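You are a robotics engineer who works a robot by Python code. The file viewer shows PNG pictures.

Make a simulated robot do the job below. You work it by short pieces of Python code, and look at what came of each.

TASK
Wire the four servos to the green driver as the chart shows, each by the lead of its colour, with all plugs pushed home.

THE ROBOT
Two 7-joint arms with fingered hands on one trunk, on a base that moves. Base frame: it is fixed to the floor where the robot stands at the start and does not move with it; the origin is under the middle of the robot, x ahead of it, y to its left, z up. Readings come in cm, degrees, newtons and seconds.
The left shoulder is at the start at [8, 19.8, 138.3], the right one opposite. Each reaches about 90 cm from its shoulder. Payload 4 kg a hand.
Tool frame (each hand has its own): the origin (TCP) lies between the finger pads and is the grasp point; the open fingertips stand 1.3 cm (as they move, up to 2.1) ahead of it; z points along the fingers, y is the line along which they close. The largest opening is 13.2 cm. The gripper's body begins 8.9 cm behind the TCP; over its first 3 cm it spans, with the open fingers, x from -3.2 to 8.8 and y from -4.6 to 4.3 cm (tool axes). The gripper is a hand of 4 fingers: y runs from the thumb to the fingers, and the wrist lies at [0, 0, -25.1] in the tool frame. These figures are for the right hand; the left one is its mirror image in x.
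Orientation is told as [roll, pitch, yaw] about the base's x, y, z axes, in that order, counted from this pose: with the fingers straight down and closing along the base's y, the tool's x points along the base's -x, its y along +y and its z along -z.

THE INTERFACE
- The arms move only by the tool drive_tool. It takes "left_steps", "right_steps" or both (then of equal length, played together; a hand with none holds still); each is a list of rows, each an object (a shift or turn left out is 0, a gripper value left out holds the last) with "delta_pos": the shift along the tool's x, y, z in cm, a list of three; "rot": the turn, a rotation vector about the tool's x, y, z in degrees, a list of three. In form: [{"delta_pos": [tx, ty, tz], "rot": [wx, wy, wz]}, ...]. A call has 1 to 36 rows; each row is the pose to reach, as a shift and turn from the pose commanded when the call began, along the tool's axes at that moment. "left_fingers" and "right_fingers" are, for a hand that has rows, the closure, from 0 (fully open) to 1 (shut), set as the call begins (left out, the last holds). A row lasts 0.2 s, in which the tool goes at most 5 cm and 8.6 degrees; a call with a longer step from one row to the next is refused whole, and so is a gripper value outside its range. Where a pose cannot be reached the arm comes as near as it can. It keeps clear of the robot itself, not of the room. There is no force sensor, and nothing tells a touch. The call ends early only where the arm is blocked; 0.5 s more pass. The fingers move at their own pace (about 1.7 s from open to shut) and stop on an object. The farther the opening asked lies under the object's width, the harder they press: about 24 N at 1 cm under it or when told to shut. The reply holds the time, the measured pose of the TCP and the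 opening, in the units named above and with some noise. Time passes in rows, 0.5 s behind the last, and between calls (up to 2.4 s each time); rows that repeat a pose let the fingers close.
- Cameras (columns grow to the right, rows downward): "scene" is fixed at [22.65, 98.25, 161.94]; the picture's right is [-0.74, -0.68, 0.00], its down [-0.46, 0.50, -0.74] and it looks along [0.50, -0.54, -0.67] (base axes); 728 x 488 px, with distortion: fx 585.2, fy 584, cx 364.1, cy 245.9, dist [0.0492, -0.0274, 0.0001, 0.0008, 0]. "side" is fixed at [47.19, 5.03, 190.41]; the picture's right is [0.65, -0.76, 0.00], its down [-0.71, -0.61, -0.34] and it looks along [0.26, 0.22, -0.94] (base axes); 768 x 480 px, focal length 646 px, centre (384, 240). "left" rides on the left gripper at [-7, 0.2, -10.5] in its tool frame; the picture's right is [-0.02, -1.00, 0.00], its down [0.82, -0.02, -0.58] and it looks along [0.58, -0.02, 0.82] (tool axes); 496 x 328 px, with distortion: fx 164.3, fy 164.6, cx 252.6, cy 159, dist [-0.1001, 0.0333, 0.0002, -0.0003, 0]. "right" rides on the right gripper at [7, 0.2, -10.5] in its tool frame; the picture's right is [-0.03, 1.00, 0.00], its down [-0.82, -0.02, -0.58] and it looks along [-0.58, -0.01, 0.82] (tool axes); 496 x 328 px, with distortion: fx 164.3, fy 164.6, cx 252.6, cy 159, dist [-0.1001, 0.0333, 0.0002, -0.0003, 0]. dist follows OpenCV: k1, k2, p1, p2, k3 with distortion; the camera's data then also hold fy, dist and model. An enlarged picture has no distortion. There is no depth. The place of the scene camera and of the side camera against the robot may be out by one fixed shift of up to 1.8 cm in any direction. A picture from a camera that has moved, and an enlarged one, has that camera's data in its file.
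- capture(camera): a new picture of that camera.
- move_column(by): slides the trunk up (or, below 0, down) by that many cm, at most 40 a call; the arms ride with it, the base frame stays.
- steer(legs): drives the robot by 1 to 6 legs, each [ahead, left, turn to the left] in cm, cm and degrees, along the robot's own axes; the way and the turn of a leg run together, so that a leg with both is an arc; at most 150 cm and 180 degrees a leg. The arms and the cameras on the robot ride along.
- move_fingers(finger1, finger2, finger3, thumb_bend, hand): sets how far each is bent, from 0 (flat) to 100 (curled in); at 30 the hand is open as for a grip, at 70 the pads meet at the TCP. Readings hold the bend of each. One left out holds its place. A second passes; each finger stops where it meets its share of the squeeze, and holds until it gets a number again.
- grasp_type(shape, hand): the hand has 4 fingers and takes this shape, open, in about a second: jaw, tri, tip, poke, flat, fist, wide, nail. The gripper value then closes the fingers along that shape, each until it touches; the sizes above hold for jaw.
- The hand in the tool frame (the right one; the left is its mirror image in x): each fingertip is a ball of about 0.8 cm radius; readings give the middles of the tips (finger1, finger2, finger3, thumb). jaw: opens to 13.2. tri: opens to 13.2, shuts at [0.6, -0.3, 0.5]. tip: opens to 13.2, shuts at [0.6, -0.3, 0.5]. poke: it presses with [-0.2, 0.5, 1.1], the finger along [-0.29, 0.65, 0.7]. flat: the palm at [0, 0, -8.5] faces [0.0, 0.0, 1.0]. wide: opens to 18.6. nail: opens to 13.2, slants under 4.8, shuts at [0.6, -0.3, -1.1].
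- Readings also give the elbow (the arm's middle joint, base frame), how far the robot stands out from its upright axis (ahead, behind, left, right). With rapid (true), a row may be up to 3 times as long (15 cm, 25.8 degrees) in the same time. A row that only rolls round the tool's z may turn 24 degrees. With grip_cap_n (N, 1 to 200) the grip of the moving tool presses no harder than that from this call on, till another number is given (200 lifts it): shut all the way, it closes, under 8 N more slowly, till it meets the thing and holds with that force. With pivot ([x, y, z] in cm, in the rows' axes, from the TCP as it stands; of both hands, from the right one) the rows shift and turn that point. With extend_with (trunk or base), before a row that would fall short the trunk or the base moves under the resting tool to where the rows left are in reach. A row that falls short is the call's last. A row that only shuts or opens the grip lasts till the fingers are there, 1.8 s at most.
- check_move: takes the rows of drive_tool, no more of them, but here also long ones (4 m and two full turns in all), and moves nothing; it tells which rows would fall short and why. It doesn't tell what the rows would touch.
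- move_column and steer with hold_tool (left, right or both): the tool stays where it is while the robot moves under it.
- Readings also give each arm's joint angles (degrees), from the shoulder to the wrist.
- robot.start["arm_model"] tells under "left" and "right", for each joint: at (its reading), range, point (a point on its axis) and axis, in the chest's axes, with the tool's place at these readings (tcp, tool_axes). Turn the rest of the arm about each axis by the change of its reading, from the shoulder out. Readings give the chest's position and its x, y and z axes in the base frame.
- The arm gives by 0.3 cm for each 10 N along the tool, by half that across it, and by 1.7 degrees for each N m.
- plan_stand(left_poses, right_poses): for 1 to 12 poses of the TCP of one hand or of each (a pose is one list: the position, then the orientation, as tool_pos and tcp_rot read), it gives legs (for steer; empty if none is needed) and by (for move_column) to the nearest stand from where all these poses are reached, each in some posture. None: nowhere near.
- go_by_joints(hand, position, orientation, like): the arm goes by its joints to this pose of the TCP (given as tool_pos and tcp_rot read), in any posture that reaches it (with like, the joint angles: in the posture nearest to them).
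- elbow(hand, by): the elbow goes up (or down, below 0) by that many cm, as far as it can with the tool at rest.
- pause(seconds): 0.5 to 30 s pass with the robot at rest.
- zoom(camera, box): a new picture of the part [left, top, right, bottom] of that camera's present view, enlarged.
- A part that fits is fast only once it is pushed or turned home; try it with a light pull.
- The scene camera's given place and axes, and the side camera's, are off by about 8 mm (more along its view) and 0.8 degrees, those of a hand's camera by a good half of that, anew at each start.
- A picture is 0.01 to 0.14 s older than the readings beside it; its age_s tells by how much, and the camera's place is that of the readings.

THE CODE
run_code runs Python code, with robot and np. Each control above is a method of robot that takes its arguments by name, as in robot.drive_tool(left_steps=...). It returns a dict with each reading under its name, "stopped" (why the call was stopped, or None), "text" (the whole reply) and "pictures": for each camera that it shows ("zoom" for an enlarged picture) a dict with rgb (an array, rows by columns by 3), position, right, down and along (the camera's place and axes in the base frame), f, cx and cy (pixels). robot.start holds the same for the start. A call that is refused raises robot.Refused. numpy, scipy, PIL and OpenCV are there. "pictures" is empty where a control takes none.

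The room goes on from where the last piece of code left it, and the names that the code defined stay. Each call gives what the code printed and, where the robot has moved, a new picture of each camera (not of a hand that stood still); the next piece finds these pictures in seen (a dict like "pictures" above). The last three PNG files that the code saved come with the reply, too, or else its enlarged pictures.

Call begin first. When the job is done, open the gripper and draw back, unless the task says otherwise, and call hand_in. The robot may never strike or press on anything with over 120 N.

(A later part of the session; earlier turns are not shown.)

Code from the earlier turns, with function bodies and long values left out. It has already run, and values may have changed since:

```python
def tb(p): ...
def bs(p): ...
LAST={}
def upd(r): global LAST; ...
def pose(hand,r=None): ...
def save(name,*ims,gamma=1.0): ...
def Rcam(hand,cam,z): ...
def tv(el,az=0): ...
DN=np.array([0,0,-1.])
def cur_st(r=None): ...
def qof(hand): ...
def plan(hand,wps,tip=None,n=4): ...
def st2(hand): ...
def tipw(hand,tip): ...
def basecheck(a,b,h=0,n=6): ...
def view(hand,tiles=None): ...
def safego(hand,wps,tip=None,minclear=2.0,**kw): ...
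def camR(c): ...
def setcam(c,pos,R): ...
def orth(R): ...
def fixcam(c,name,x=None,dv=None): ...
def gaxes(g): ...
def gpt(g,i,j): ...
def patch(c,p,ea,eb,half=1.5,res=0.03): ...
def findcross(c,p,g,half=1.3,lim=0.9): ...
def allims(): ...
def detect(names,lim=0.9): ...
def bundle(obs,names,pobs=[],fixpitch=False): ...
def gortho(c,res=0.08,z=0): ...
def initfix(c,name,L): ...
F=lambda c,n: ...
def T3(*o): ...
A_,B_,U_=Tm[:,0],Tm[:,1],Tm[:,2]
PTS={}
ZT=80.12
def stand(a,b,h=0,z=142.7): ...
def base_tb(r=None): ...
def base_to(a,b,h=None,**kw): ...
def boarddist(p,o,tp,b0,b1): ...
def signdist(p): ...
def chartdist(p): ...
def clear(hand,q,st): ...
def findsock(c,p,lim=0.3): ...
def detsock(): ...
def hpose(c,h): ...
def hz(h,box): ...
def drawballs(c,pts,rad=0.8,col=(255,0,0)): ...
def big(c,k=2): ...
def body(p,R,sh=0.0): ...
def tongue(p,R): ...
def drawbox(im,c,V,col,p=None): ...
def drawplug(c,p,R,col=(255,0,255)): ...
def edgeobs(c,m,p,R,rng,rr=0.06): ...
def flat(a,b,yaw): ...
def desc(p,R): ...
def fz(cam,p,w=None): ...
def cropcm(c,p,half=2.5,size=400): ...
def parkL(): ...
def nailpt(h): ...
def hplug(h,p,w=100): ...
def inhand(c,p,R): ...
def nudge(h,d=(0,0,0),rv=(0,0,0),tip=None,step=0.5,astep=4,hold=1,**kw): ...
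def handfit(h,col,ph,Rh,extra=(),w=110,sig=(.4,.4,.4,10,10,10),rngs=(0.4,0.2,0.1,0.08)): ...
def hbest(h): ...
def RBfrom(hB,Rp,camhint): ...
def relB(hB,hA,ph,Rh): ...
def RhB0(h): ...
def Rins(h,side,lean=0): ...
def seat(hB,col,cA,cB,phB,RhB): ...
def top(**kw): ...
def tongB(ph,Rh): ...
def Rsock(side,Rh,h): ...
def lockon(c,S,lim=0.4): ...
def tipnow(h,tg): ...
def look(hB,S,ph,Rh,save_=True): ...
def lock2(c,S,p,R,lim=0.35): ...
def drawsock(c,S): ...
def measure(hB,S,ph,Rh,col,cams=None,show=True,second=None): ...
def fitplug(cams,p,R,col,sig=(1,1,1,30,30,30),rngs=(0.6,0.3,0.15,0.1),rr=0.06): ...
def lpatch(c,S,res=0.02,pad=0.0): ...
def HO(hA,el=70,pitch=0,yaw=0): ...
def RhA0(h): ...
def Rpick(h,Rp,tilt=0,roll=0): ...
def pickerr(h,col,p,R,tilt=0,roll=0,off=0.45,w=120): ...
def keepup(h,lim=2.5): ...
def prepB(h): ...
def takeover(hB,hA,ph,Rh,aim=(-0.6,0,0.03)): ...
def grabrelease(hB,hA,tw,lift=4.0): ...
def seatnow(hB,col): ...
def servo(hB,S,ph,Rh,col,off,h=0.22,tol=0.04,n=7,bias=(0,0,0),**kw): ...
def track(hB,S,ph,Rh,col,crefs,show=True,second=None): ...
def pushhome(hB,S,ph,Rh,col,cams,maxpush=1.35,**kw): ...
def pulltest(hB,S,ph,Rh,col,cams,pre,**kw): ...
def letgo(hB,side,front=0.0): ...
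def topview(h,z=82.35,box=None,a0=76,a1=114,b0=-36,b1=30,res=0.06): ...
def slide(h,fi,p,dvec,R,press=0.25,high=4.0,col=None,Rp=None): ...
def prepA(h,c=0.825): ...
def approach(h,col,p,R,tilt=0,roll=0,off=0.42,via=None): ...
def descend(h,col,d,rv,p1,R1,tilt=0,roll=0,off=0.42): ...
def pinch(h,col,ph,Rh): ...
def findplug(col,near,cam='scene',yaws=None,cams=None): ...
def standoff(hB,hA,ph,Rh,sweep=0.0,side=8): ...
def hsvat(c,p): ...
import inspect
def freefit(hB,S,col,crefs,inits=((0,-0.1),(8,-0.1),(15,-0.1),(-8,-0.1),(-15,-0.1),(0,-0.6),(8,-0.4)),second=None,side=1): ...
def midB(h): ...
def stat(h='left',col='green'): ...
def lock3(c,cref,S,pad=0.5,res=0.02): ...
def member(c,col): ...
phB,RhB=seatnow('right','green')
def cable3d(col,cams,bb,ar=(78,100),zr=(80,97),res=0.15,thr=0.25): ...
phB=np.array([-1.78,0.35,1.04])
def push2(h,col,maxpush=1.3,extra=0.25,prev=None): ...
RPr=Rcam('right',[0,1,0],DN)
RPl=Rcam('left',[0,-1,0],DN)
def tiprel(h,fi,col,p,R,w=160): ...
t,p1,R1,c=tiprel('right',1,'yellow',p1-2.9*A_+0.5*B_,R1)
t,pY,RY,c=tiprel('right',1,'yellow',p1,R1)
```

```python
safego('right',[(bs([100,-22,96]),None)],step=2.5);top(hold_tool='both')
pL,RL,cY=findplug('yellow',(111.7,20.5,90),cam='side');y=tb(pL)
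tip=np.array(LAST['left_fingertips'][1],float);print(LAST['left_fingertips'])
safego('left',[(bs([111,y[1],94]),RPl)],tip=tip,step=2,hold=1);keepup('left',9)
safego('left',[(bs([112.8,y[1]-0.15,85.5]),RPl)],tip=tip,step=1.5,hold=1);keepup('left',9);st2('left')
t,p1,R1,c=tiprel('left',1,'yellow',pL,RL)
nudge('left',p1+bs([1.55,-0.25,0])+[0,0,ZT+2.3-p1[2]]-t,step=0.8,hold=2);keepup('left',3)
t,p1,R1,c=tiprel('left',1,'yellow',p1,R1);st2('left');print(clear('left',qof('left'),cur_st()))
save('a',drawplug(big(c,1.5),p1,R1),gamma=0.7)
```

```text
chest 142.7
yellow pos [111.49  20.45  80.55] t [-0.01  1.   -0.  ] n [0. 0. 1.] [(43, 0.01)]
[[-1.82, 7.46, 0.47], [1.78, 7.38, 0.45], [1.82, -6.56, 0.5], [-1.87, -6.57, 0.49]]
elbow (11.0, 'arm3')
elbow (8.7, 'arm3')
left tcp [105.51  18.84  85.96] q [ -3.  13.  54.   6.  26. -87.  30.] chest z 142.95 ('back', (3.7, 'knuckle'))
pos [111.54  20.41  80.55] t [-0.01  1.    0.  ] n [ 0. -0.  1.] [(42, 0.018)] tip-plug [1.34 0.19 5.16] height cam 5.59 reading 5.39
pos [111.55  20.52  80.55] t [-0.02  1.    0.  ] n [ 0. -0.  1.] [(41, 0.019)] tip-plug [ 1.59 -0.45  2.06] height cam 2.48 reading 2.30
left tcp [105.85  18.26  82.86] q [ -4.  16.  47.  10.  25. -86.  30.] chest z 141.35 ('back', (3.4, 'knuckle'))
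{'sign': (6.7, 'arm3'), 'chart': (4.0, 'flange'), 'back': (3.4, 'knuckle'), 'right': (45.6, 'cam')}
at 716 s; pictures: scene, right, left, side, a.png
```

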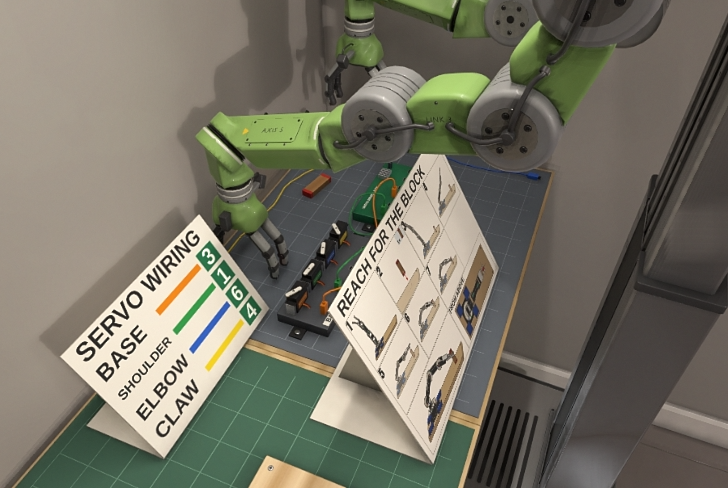

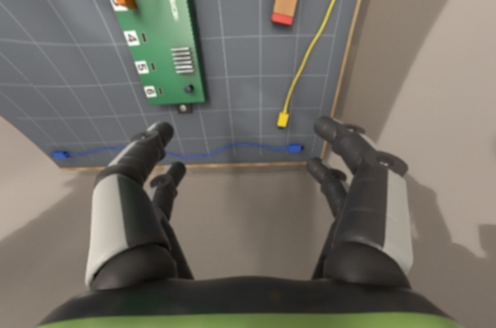

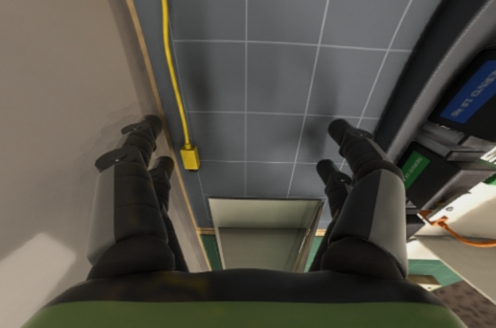

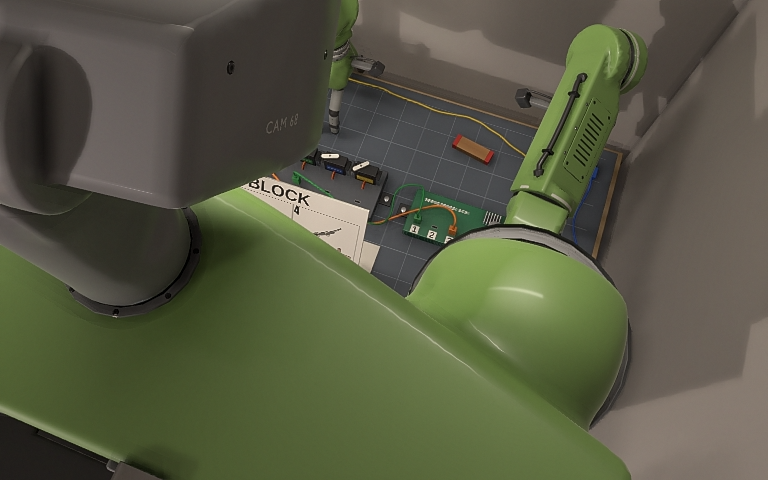

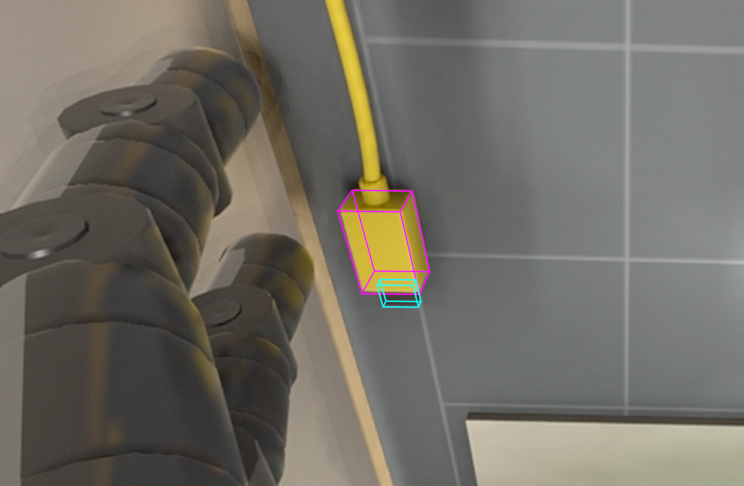

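```python
nudge('left',p1+bs([1.55,-0.3,0])+[0,0,ZT+1.0-p1[2]]-t,step=0.4,hold=2)
t,p1,R1,c=tiprel('left',1,'yellow',p1,R1)
nudge('left',bs([-2.6,-0.5,np.clip(ZT+0.97-t[2],-0.2,0.2)]),step=0.4,hold=1);keepup('left',3)
t,p1,R1,c=tiprel('left',1,'yellow',p1-2.5*A_-0.3*B_,R1)
for f in (36,43,50,56):
    nudge('left',bs([0,-0.3,0]),step=0.4,hold=0)
    upd(robot.move_fingers(finger1=f+2,finger2=f,hand='left'))
t,p1,R1,c=tiprel('left',1,'yellow',p1-4.2*A_-0.8*B_,R1);print(LAST['left_fingertips']);st2('left')
save('a',drawplug(big(c,1.5),p1,R1),gamma=0.7)
```

```text
pos [111.5   20.22  80.55] t [0. 1. 0.] n [ 0. -0.  1.] [(34, 0.011)] tip-plug [ 1.62 -0.09  0.48] height cam 0.91 reading 0.83
pos [108.77  20.19  80.55] t [-0.21  0.98  0.  ] n [ 0. -0.  1.] [(37, 0.017)] tip-plug [ 1.54 -0.36  0.62] height cam 1.05 reading 0.91
pos [104.06  19.79  80.55] t [-0.18  0.98  0.  ] n [ 0. -0.  1.] [(37, 0.009)] tip-plug [ 2.11 -1.25  0.71] height cam 1.14 reading 1.00
[[-1.75, 3.26, 0.62], [1.77, 3.12, 0.51], [1.78, -6.45, 0.5], [-1.91, -6.8, 0.46]]
left tcp [103.01  16.8   81.62] q [ -6.   7.  52.  14.  26. -88.  33.] chest z 140.84 ('sign', (3.5, 'arm3'))
at 727 s; pictures: scene, left, side, a.png
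```

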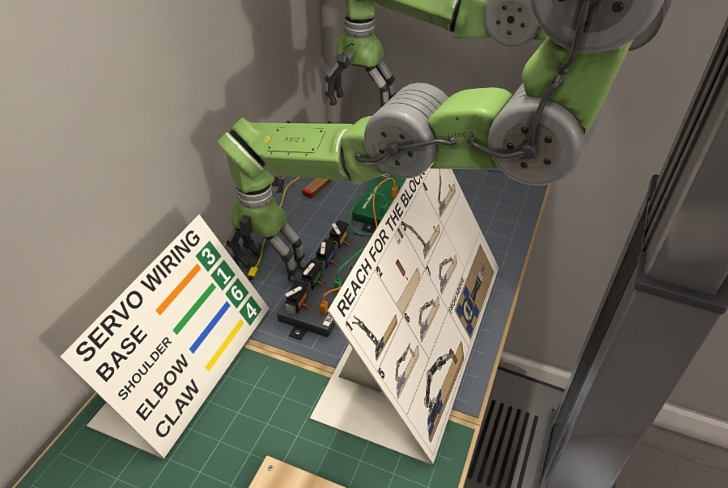

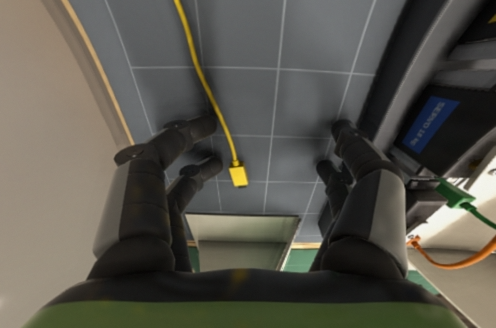

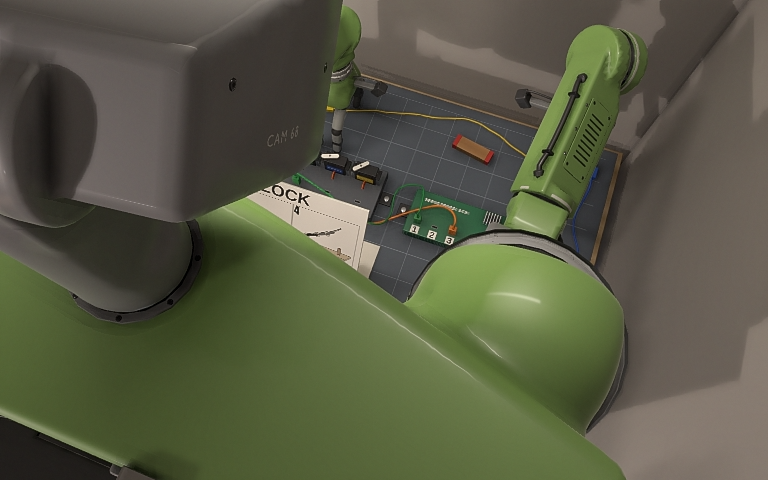

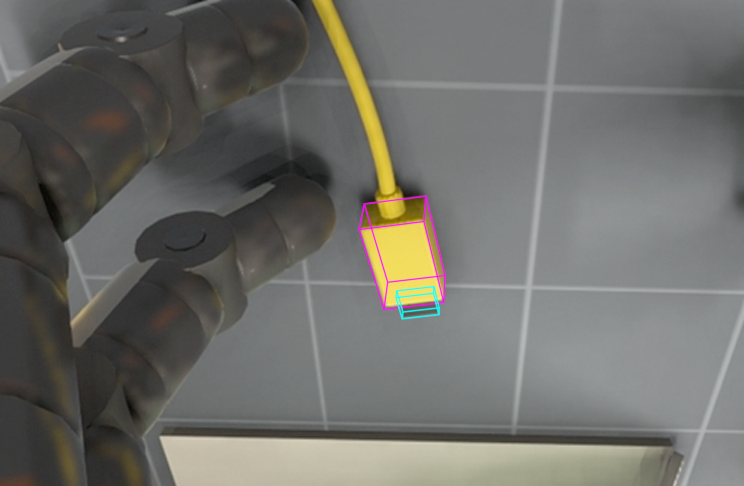

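```python
upd(robot.move_fingers(finger1=48,finger2=48,hand='left'))
safego('left',[(bs([103,16.8,92]),None)],step=1.5);keepup('left',9)
w=[(bs([98,17,100]),Rcam('left',[-.4,-1,0],DN)),(bs([94,19,104]),Rcam('left',[-1,0,0],tv(85)))]
safego('left',w,step=3);st2('left');prepB('left');keepup('left',6)
prepA('right');top()
TILT=4
d,rv,c,p1,R1=approach('right','yellow',pY,RY,TILT,0)
save('a',drawplug(big(c,1.5),p1,R1),gamma=0.8);print(clear('right',qof('right'),cur_st()))
```

```text
elbow (8.9, 'arm3')
left tcp [ 93.8   18.97 104.16] q [  -4.  -40.   96.   54.   49. -134.  -35.] chest z 140.96 ('sign', (9.4, 'cam'))
[[-1.84, -1.81, -2.74], [1.88, 2.96, 0.48], [1.81, -3.07, 0.42], [-1.76, -4.94, 0.56]]
2.28
chest 142.75
right tcp [104.41 -27.91  83.04] q [  9.  21.  34.  20.  22. -88.  27.] chest z 142.76 ('back', (4.5, 'knuckle'))
plug pos [104.93 -25.65  80.55] t [-0.2  -0.98  0.  ] n [0. 0. 1.] [(44, 0.021)] to go [ 0.17  0.08 -3.13] turn [-0.01  0.12 -0.65] height: cam 3.13 reading 3.03 size 2.79
{'sign': (20.2, 'arm2'), 'chart': (44.0, 'cam'), 'back': (4.5, 'knuckle'), 'right': (5.3, 'wrist')}
at 748 s; pictures: scene, right, left, side, a.png
```

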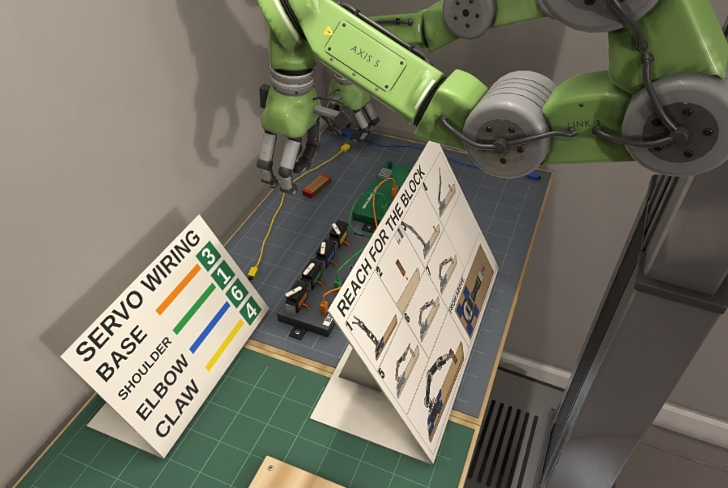

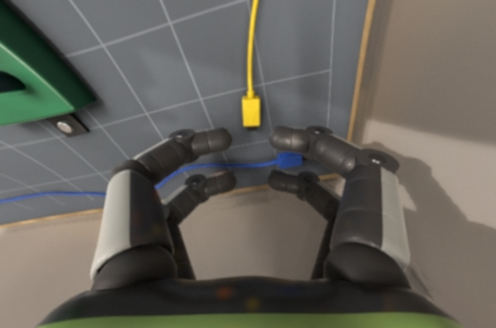

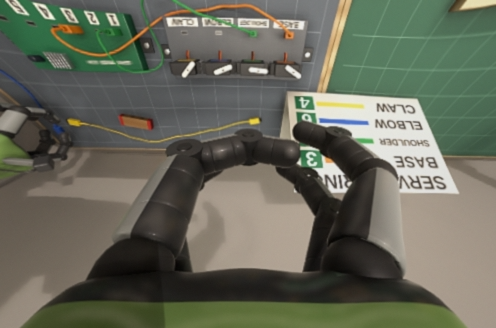

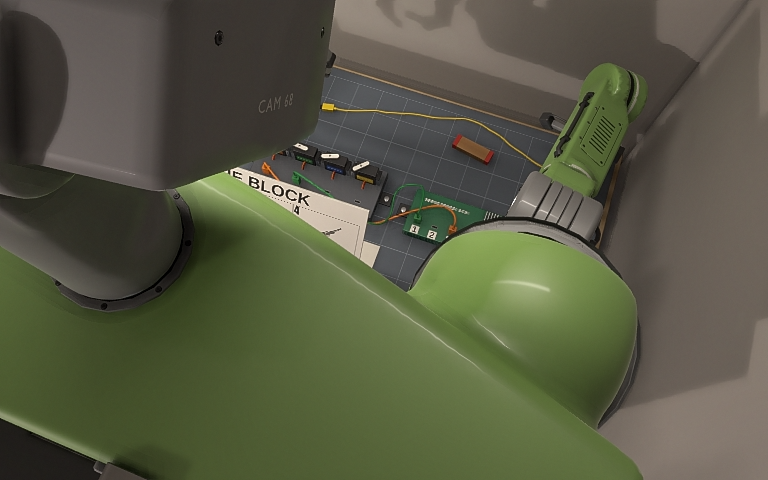

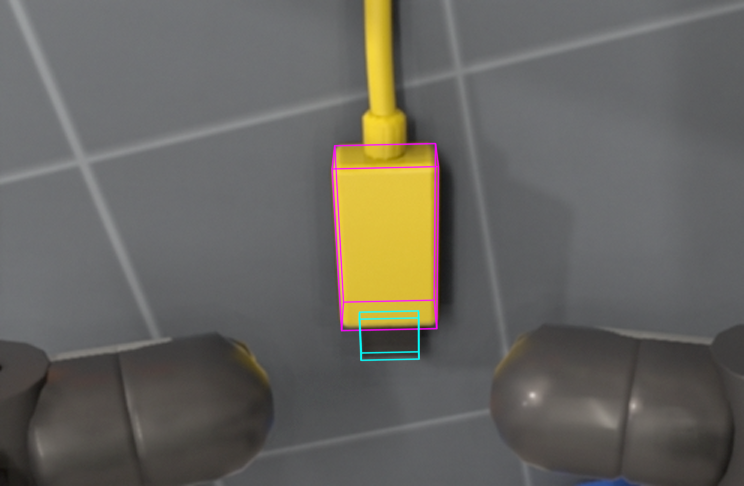

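```python
ph,Rh=descend('right','yellow',d,rv,p1,R1,TILT,0);st2('right');print(LAST['right_fingertips'])
phA,RhA=pinch('right','yellow',ph,Rh)
```

```text
plug pos [104.86 -25.61  80.55] t [-0.21 -0.98  0.  ] n [0. 0. 1.] [(41, 0.025)] to go [ 0.01  0.01 -0.68] turn [-0.18  0.08 -0.55] height: cam 0.68 reading 0.64 size 0.40
plug pos [104.85 -25.57  80.56] t [-0.19 -0.98  0.  ] n [0. 0. 1.] [(39, 0.024)] to go [ 0.04 -0.07 -0.02] turn [-0.04  0.08  0.57] height: cam 0.02 reading 0.07 size -0.22
in hand [ 2.13  0.05 -0.67]
right tcp [104.54 -27.77  80.08] q [  9.  29.  22.  16.  18. -80.  25.] chest z 142.73 ('back', (4.5, 'knuckle'))
[[1.84, 1.95, -1.14], [-1.8, 2.08, -1.14], [-1.82, -2.01, -1.06], [1.88, -2.12, -1.06]]
[[1.79, 1.2, -1.08], [-1.77, 0.59, -1.21], [-1.86, -0.6, -1.18], [1.77, -1.33, -1.11]]
right in hand [ 2.09  0.03 -0.69] t [-1.    0.    0.05] n [-0.05 -0.01 -1.  ] [(35, 0.014)] | world pos [104.84 -25.68  83.52] t [-0.2  -0.98  0.01] n [-0.01  0.02  1.  ]
at 753 s; pictures: scene, right, side, a.png
```

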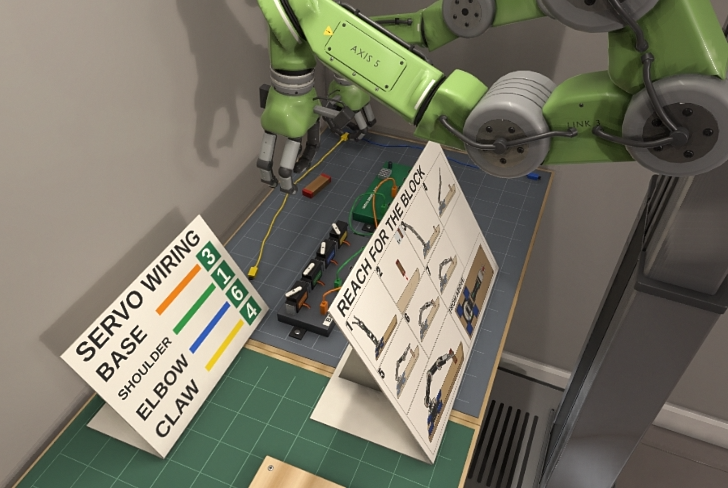

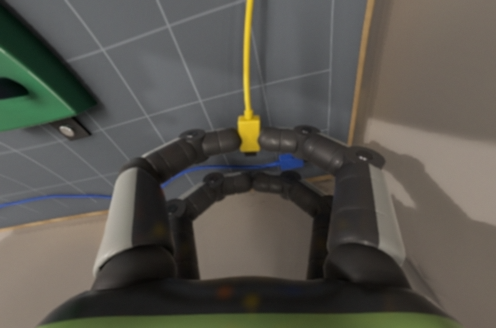

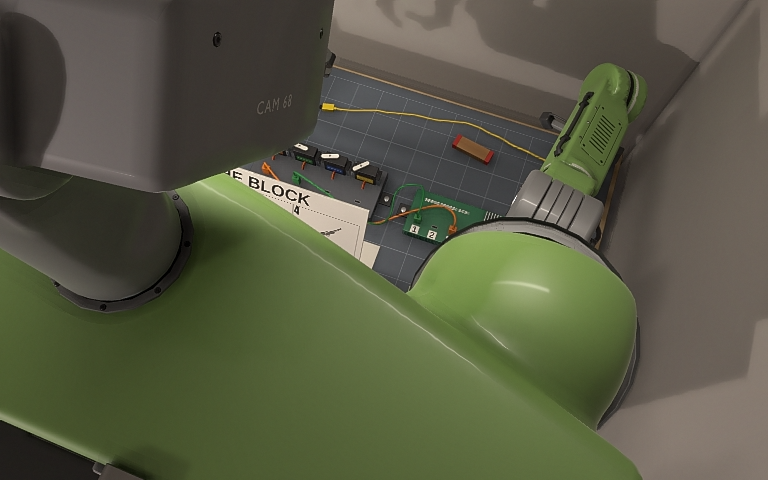

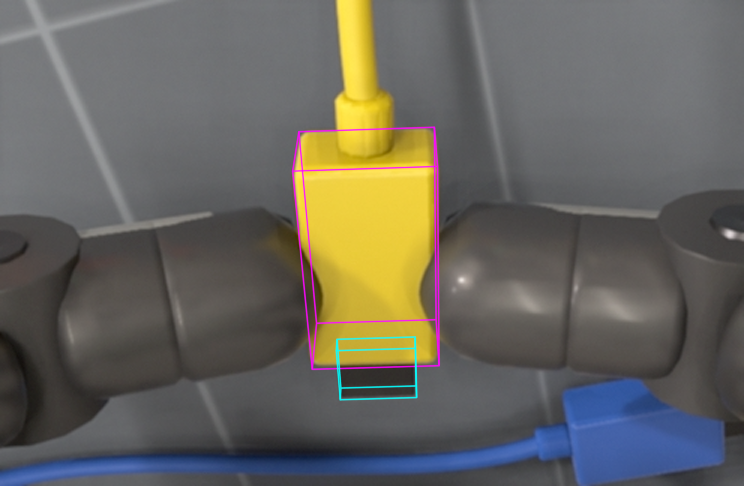

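```python
safego('right',[(bs([104,-24,92]),None),(bs([103,-21,99]),RPr)],tip=phA,step=1.5,hold=1);st2('right')
c1=fz('scene',bs([104,-8,82]),200)
if basecheck(44.3,3.0,-1.9)>3: base_to(44.3,3.0)
st2('right');st2('left')
save('a',c1['rgb'],gamma=0.8)
```

```text
right tcp [102.91 -23.24  98.18] q [   6.    1.   70.   25.   40. -119.   33.] chest z 142.52 ('back', (6.3, 'knuckle'))
basecheck [('sign', (8.9, 'cam')), ('back', (6.3, 'knuckle'))]
base [43.71  2.6  -1.78]
right tcp [ 98.87 -23.62  98.37] q [   6.    0.   71.   26.   40. -119.   33.] chest z 142.69 ('right', (7.9, 'wrist'))
left tcp [ 89.59  18.5  106.24] q [  -4.  -40.   97.   54.   50. -135.  -34.] chest z 142.69 ('sign', (8.9, 'cam'))
at 759 s; pictures: scene, right, left, side, a.png
```

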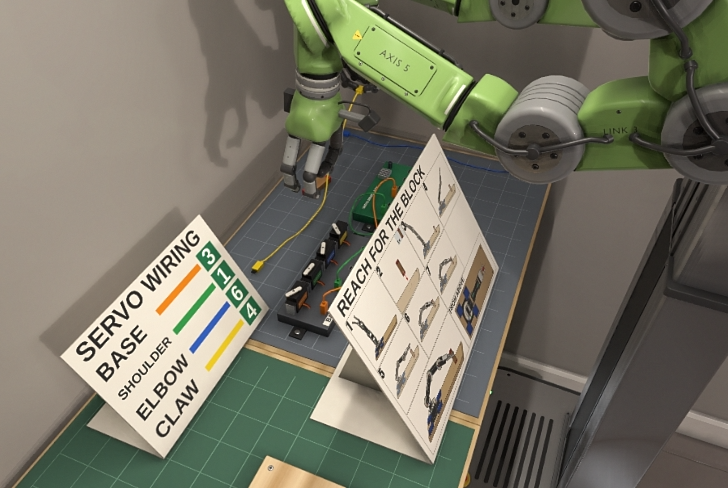

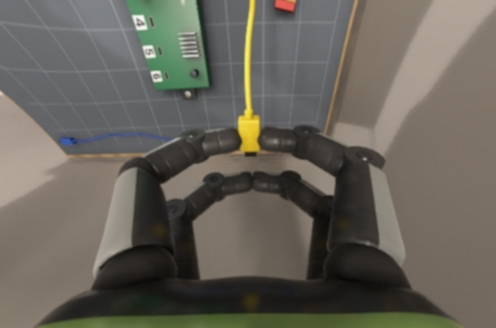

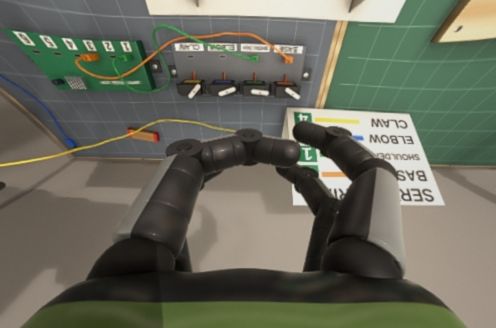

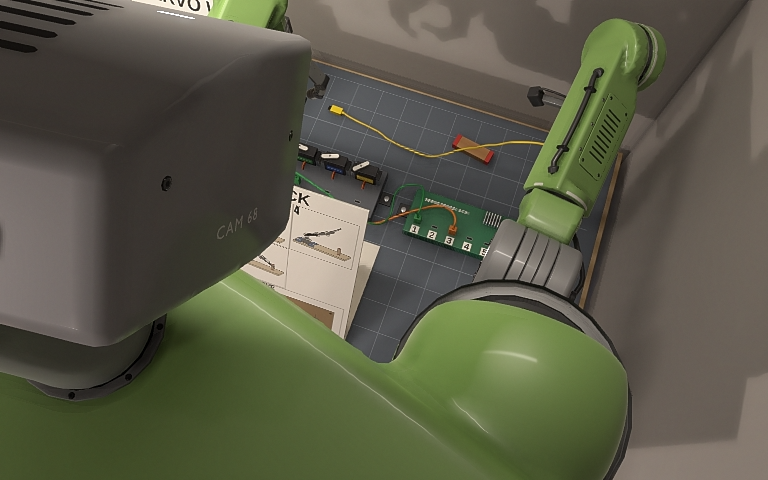

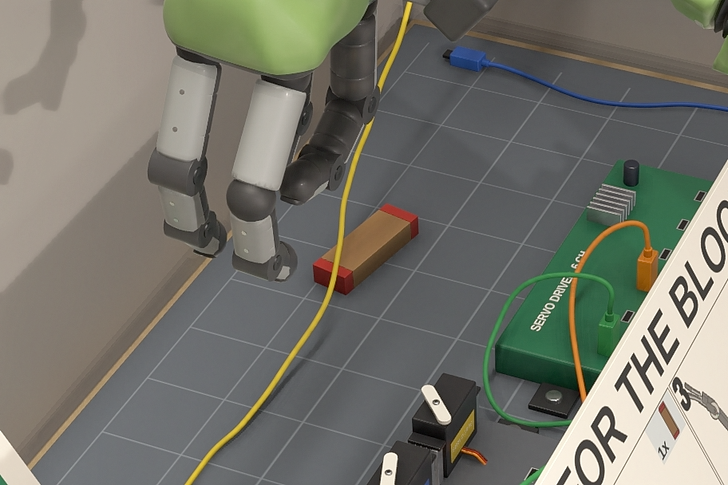

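```python
safego('left',[(bs([92,20,104.5]),Rcam('left',[-1,0,0],tv(85)))],step=2);keepup('left',6)
c,p1,R1,phA,RhA=handfit('right','yellow',phA,RhA,sig=(.2,.2,.08,5,6,4),rngs=(0.3,0.15,0.08))
RA=HO('right',70,0,0)@RhA.T;G=bs([94,7,97])
w=[(bs([96,-14,98]),Rcam('right',[1,.3,0],[0,.2,-1])),(bs([95,-4,98]),Rcam('right',[1,0,.3],[0,1,-.6])),(G,RA)]
safego('right',w,tip=phA,step=2,hold=1);top(hold_tool='both');st2('right');st2('left')
c,p1,R1,phA,RhA=handfit('right','yellow',phA,RhA,sig=(.2,.2,.08,5,6,4),rngs=(0.3,0.15,0.08))
save('a',drawplug(big(c,1.5),p1,R1),gamma=0.8);print(LAST['left_fingertips'])
```

```text
right in hand [ 2.08  0.03 -0.68] t [-1.    0.    0.02] n [-0.02 -0.01 -1.  ] [(41, 0.009)] | world pos [ 99.22 -21.47  99.03] t [ 0.01 -1.   -0.02] n [-0.01 -0.02  1.  ]
chest 141.59
right tcp [93.21  7.71 94.99] q [  -1.   17.   29.    8.  124. -110.   19.] chest z 141.59 ('sign', (13.4, 'arm3'))
left tcp [ 92.46  20.06 104.31] q [  -2.  -32.   92.   50.   49. -134.  -38.] chest z 141.59 ('sign', (8.8, 'cam'))
right in hand [ 2.1   0.04 -0.66] t [-1.    0.    0.02] n [-0.02  0.01 -1.  ] [(38, 0.013)] | world pos [93.82  7.07 96.79] t [-0.34 -0.01 -0.94] n [ 0.02 -1.    0.  ]
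[[-1.92, -2.14, -3.01], [1.88, 2.96, 0.48], [1.81, -3.07, 0.42], [-1.88, -3.65, -0.03]]
at 770 s; pictures: scene, right, left, side, a.png
```

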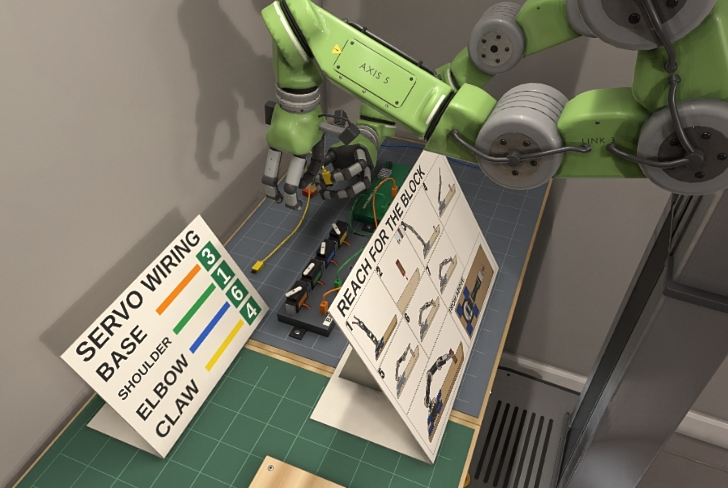

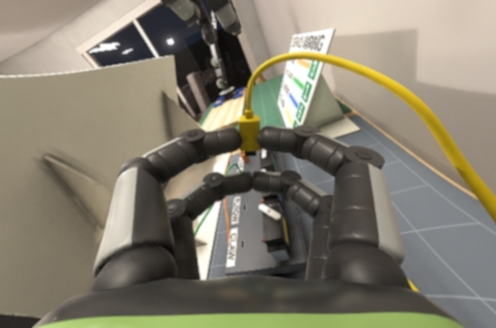

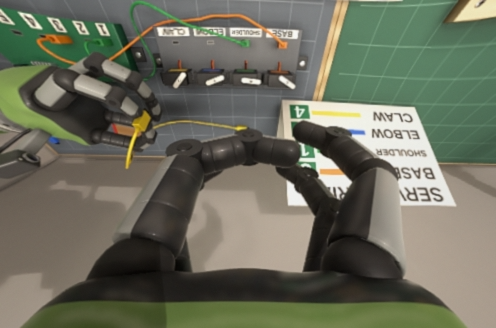

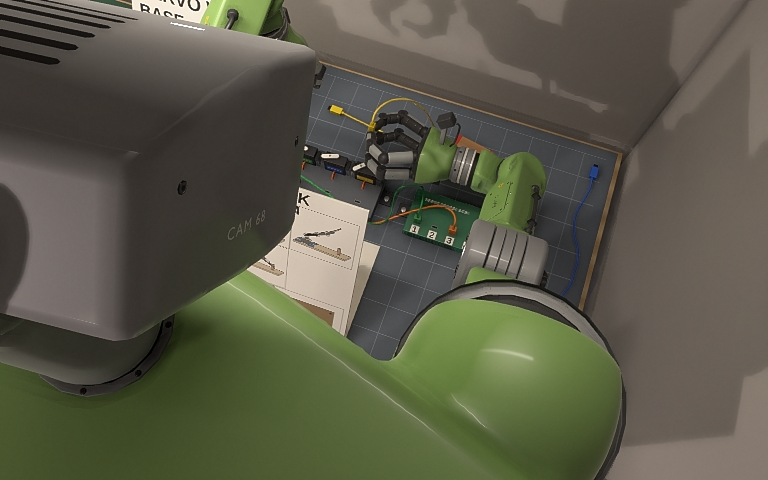

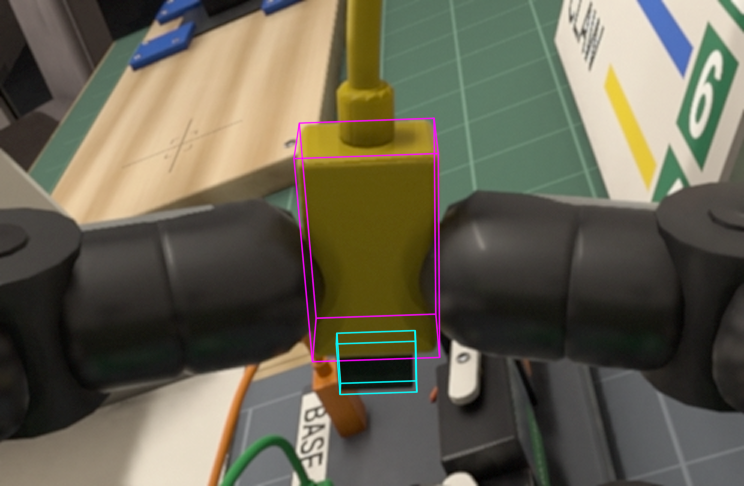

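```python
upd(robot.move_fingers(thumb_bend=35,hand='left'))
tw=standoff('left','right',phA,RhA,sweep=1)
Gw,Rp=takeover('left','right',phA,RhA,aim=(-0.55,0,-0.03))
c1=hplug('right',Gw-0.5*tw,160);c2=fz('scene',Gw)
save('a',big(c1,1.5)['rgb'],cropcm(c2,Gw,6,486)['rgb'],gamma=0.8)
```

```text
left tcp [ 93.1    7.05 100.46] q [ -15.   10.   69.   16.   69. -151.   -8.] chest z 141.33 ('back', (8.0, 'wrist'))
right tcp [93.16  7.59 94.94] q [  -1.   16.   31.    8.  124. -110.   20.] chest z 141.33 ('sign', (13.3, 'arm3'))
B tip in plug axes (t,w,n) [-2.61 -0.19 -0.03] B z [ 1. -0.  0.] B y [-0. -0.  1.]
B tip in plug axes (t,w,n) [-0.46  0.16  0.15] B z [1. 0. 0.] B y [-0. -0.  1.]
B tip in plug axes (t,w,n) [-0.55  0.01  0.09] B z [1. 0. 0.] B y [-0.   -0.01  1.  ]
[[-1.92, -2.14, -3.01], [1.72, 1.77, 0.51], [1.81, -1.79, 0.57], [-1.9, -6.4, 0.52]]
at 780 s; pictures: scene, left, side, a.png
```

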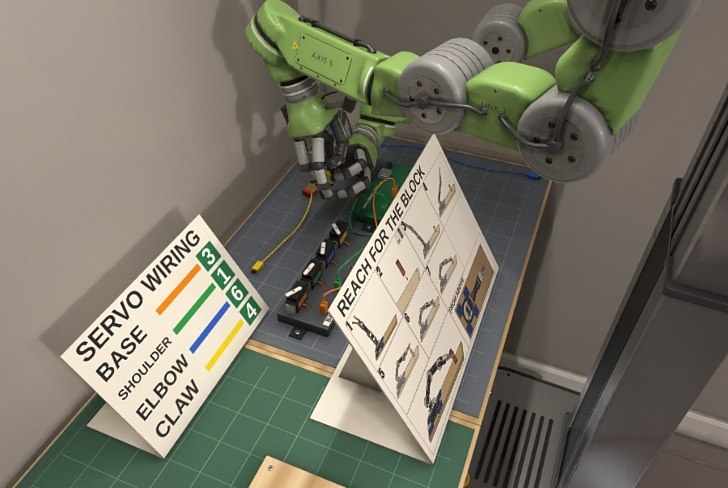

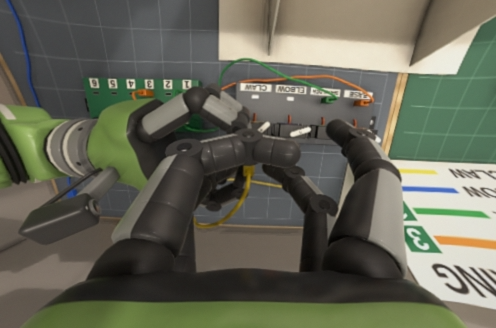

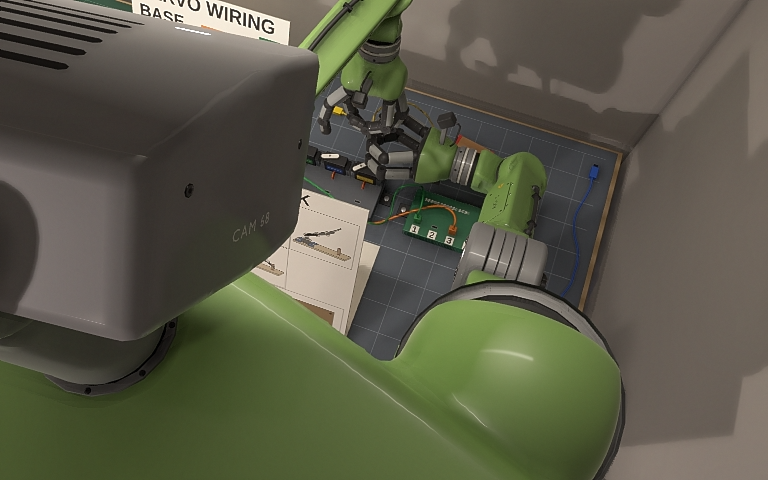

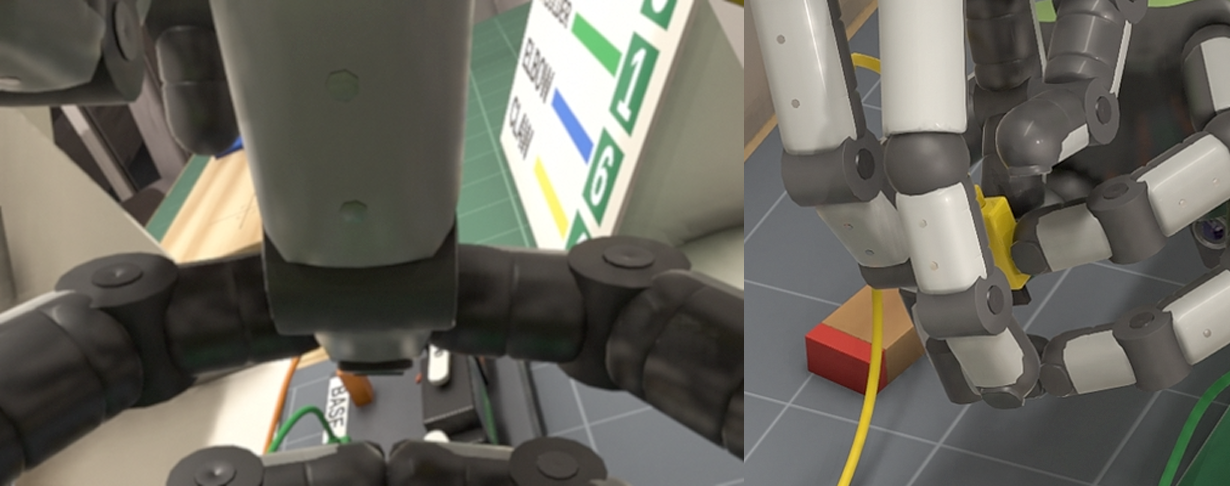

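```python
def grab2(hB,hA,tw,f2=71.5,f3=71.5,lift=4.0,spare=(58,58)):
    upd(robot.move_fingers(finger2=f2,finger3=f3,hand=hB));upd(robot.pause(seconds=0.7));f=LAST[hB+'_fingertips'];print(f,LAST[hA+'_fingertips'])
    gap=f[1][1]-f[2][1]
    if not 1.8<gap<2.45: raise RuntimeError('odd gap %.2f'%gap)
    upd(robot.drive_tool(**{hA+'_steps':[{}],hA+'_fingers':0.72}));upd(robot.pause(seconds=0.7));print(LAST[hA+'_fingertips'])
    nudge(hB,-tw*lift,step=1.0)
    upd(robot.move_fingers(finger1=spare[0],thumb_bend=min(55,spare[1]),hand=hB));upd(robot.pause(seconds=0.6))
    upd(robot.move_fingers(finger1=spare[0],thumb_bend=spare[1],hand=hB));upd(robot.pause(seconds=0.4));print(LAST[hB+'_fingertips'],LAST[hB+'_bend'])
grab2('left','right',tw,71.5,70,spare=(50,70))
phB,RhB=seatnow('left','yellow');print(phB,RhB[:,0])
```

```text
[[-1.92, -2.14, -3.01], [1.8, 0.92, 0.6], [1.81, -1.16, 0.69], [-1.91, -6.57, 0.42]] [[1.83, 1.2, -1.1], [-1.77, 0.59, -1.21], [-1.86, -0.6, -1.18], [1.77, -1.33, -1.11]]
[[1.88, 2.69, -1.13], [-1.81, 2.64, -1.11], [-1.75, -2.58, -1.09], [1.79, -2.62, -1.15]]
Traceback (most recent call last):
  File "code152", line 9, in <module>
    grab2('left','right',tw,71.5,70,spare=(50,70))
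    ~~~~~^^^^^^^^^^^^^^^^^^^^^^^^^^^^^^^^^^^^^^^^^
  File "code152", line 8, in grab2
    upd(robot.move_fingers(finger1=spare[0],thumb_bend=spare[1],hand=hB));upd(robot.pause(seconds=0.4));print(LAST[hB+'_fingertips'],LAST[hB+'_bend'])
                                                                              ~~~~~~~~~~~^^^^^^^^^^^^^
Refused: 0.4 is not a number from 0.5 to 30
at 788 s; pictures: scene, right, left, side
```

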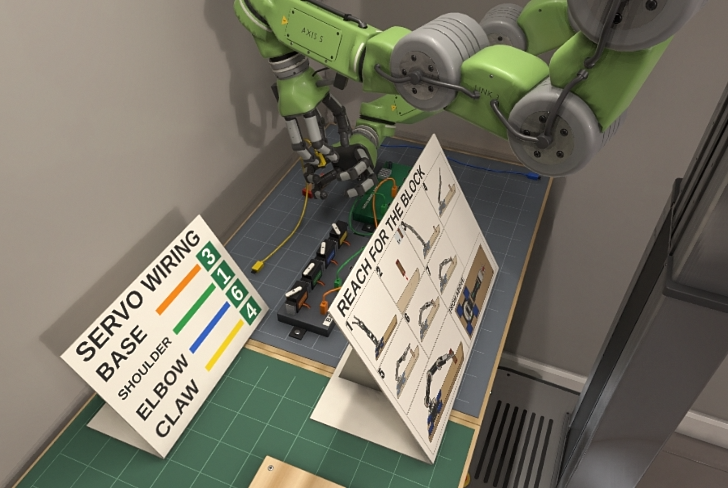

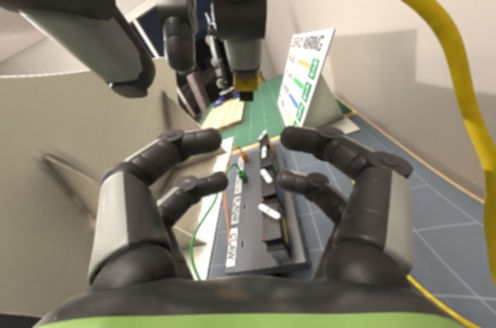

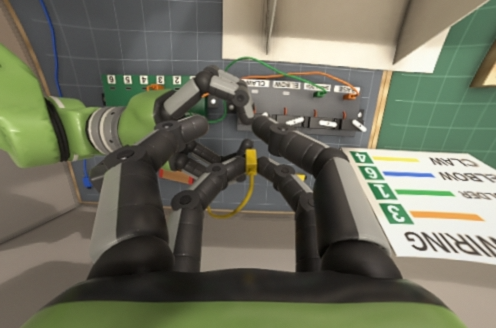

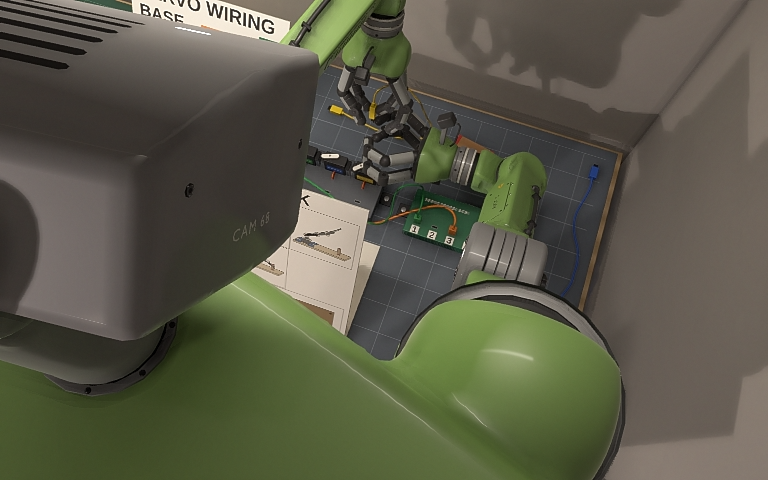

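```python
exec(inspect.getsource(grab2).replace("seconds=0.4","seconds=0.5"))
upd(robot.pause(seconds=0.5));print(LAST['left_fingertips'],LAST['left_bend'])
phB,RhB=seatnow('left','yellow');print(phB,RhB[:,0])
```

```text
[[-1.78, 4.03, 0.55], [1.79, 0.89, 0.61], [1.78, -1.1, 0.74], [-1.83, -0.78, 0.47]] [50.0, 69.0, 68.0, 70.0]
from A [1.81 0.04 1.35] [ 0.03 -0.01 -1.21] [(14, 0.005)] | from B [ 1.71 -0.07  1.33] [-1.64 -0.51 -1.2 ] [(25, 0.012)]
[ 1.71 -0.07  1.33] [-0.02  0.01  1.  ]
at 788 s; pictures: scene, side, a.png
```

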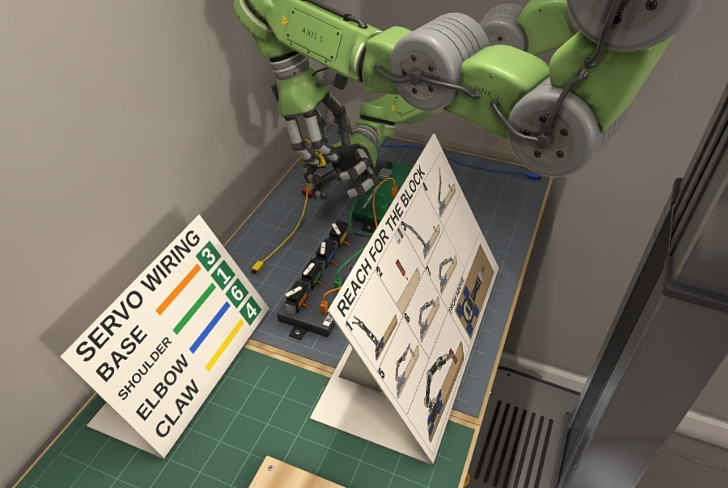

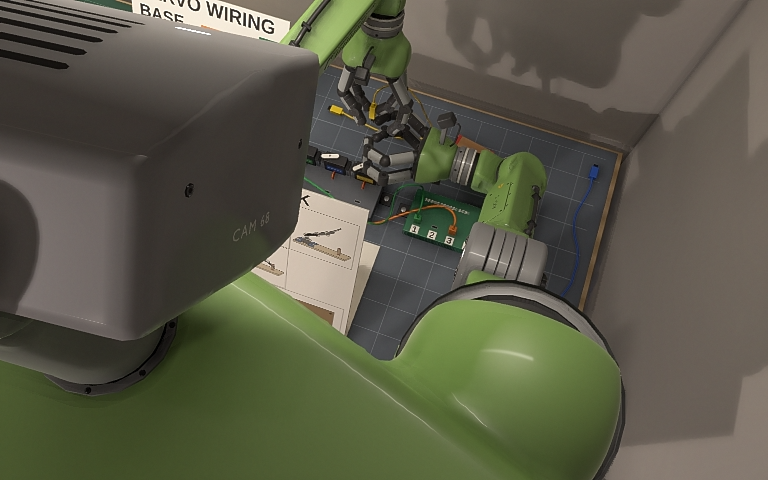

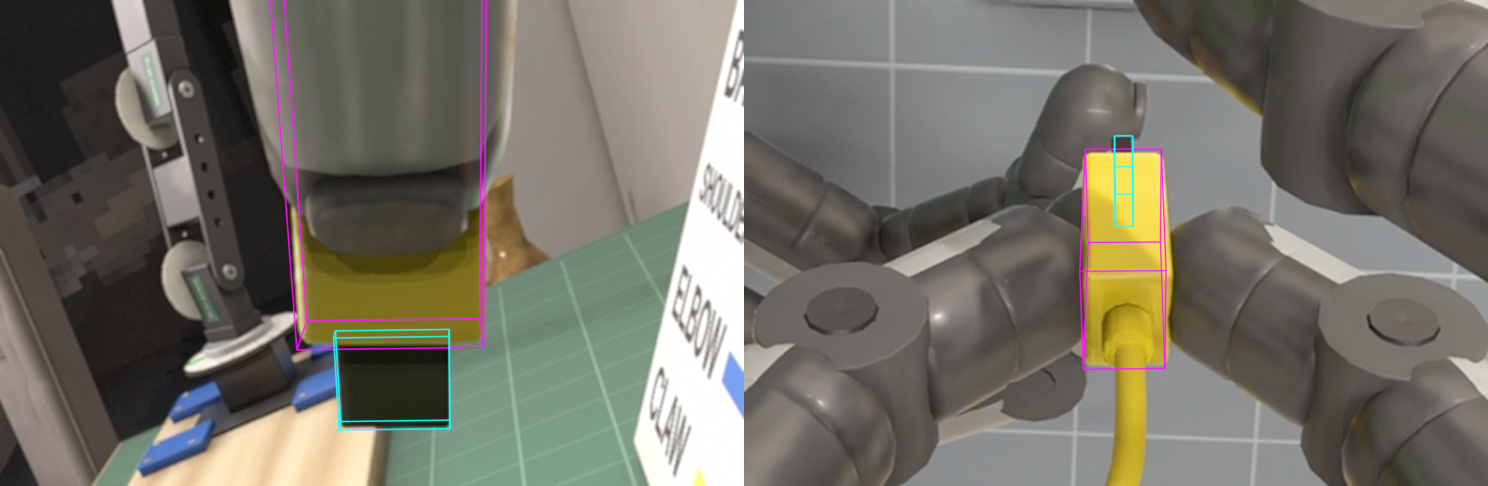

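```python
S=PTS['sD'];pa,Ra=pose('right')
RO=Rcam('right',[0.05,0,1],[0,1,-.55])
safego('right',[(pa-6*B_,None),(bs([88,-2,96]),Rcam('right',[0,0,1],[0,1,-.35])),(bs([87.5,-6,93.2]),RO)],step=2);st2('right')
RI=Rsock(1,RhB,'left');tg=tongB(phB,RhB)
w=[(bs([91,10,97]),Rcam('left',[-1,1,0],DN)),(bs([88,8,93]),RI)]
plan('left',w+[(S+[0,0,5],RI),(S,RI)],tip=tg)
safego('left',w,tip=tg,step=2,hold=1);top(hold_tool='both');keepup('left',9)
safego('left',[(S+[0,0,5],RI)],tip=tg,step=1.5,hold=1,minclear=1.5);keepup('left',9);st2('left');print(LAST['left_fingertips'])
```

```text
right tcp [87.51 -6.09 93.25] q [  15.  -19.   58.   42.  102. -124.   30.] chest z 140.76 ('right', (3.4, 'wrist'))
   [ -15.   15.   75.    2.   64. -145.  -14.] 0.0 ('back', (7.1, 'wrist'))
   [ -15.  -31.   95.   38.   46. -128.  -73.] 0.01 ('sign', (6.8, 'cam'))
   [ -17.  -36.   95.   37.   40. -117. -124.] 0.0 ('sign', (6.3, 'palm'))
   [ -18.  -37.   95.   28.   33. -102. -130.] 0.0 ('sign', (5.2, 'arm4'))
   [ -18.  -32.   95.   12.   27.  -88. -136.] 0.0 ('sign', (2.0, 'arm4'))
chest 142.59
elbow (6.3, 'palm')
elbow (5.4, 'flange')
left tcp [86.72  9.13 90.5 ] q [ -19.  -36.   91.   28.   31.  -99. -131.] chest z 143.29 ('sign', (5.4, 'flange'))
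[[-1.78, 4.03, 0.55], [1.79, 0.89, 0.61], [1.78, -1.1, 0.74], [-1.83, -0.78, 0.47]]
at 799 s; pictures: scene, right, left, side
```

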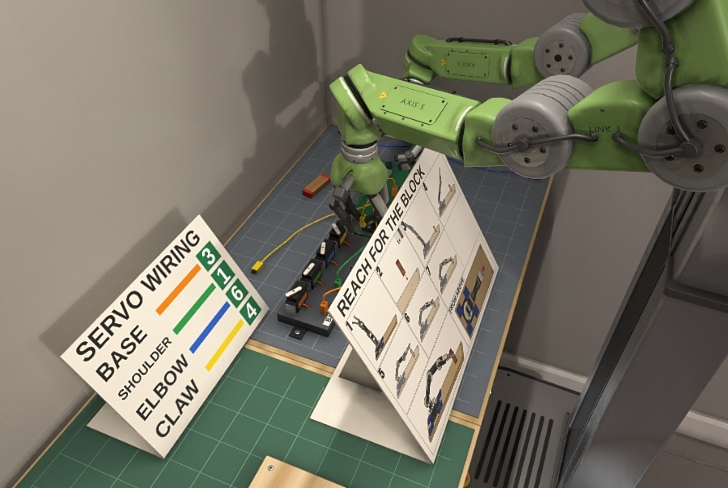

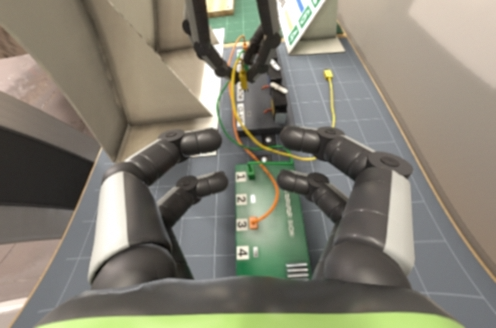

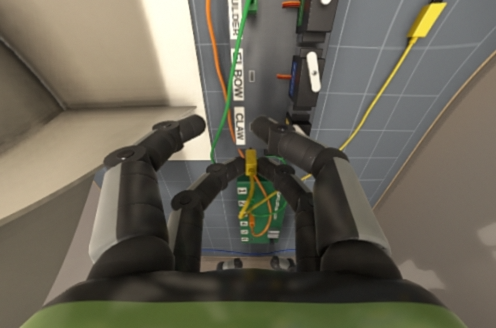

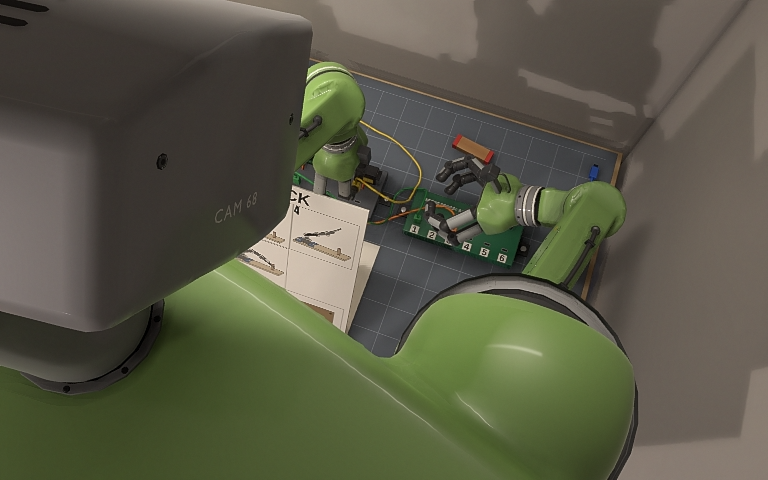

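```python
pt,Rt=tipnow('left',tg);nudge('left',S+[0,0,1.3]-pt,step=0.8,hold=2);top(hold_tool='both');keepup('left',9);st2('left')
off,cams,Rw=measure('left',S,phB,RhB,'yellow');print(LAST['left_fingertips'])
c1=hplug('right',S+bs([1.5,0,3.5]),120);save('b',big(c1,1.6)['rgb'],gamma=0.6)
```

```text
chest 142.66
elbow (3.3, 'arm4')
left tcp [86.81  9.1  86.51] q [ -19.  -31.   92.   13.   26.  -86. -136.] chest z 143.28 ('sign', (3.3, 'arm4'))
B (35, 86.2, [-0.01, -0.0, 0.0]) [(25, 0.012)] A (44, 51.8, [-0.05, 0.08, 0.08]) [(35, 0.022)]
  offset [ 0.07 -0.09  1.15] gap [0.0, 0.0] | B alone [ 0.08 -0.03  1.24] reading [ 0.03 -0.05  1.12] t [ 0.01  0.   -1.  ] w [ 0. -1. -0.] seat [ 1.71 -0.07  1.33]
[[-1.78, 4.03, 0.55], [1.79, 0.89, 0.61], [1.78, -1.1, 0.74], [-1.83, -0.78, 0.47]]
at 802 s; pictures: scene, left, side, a.png, b.png
```

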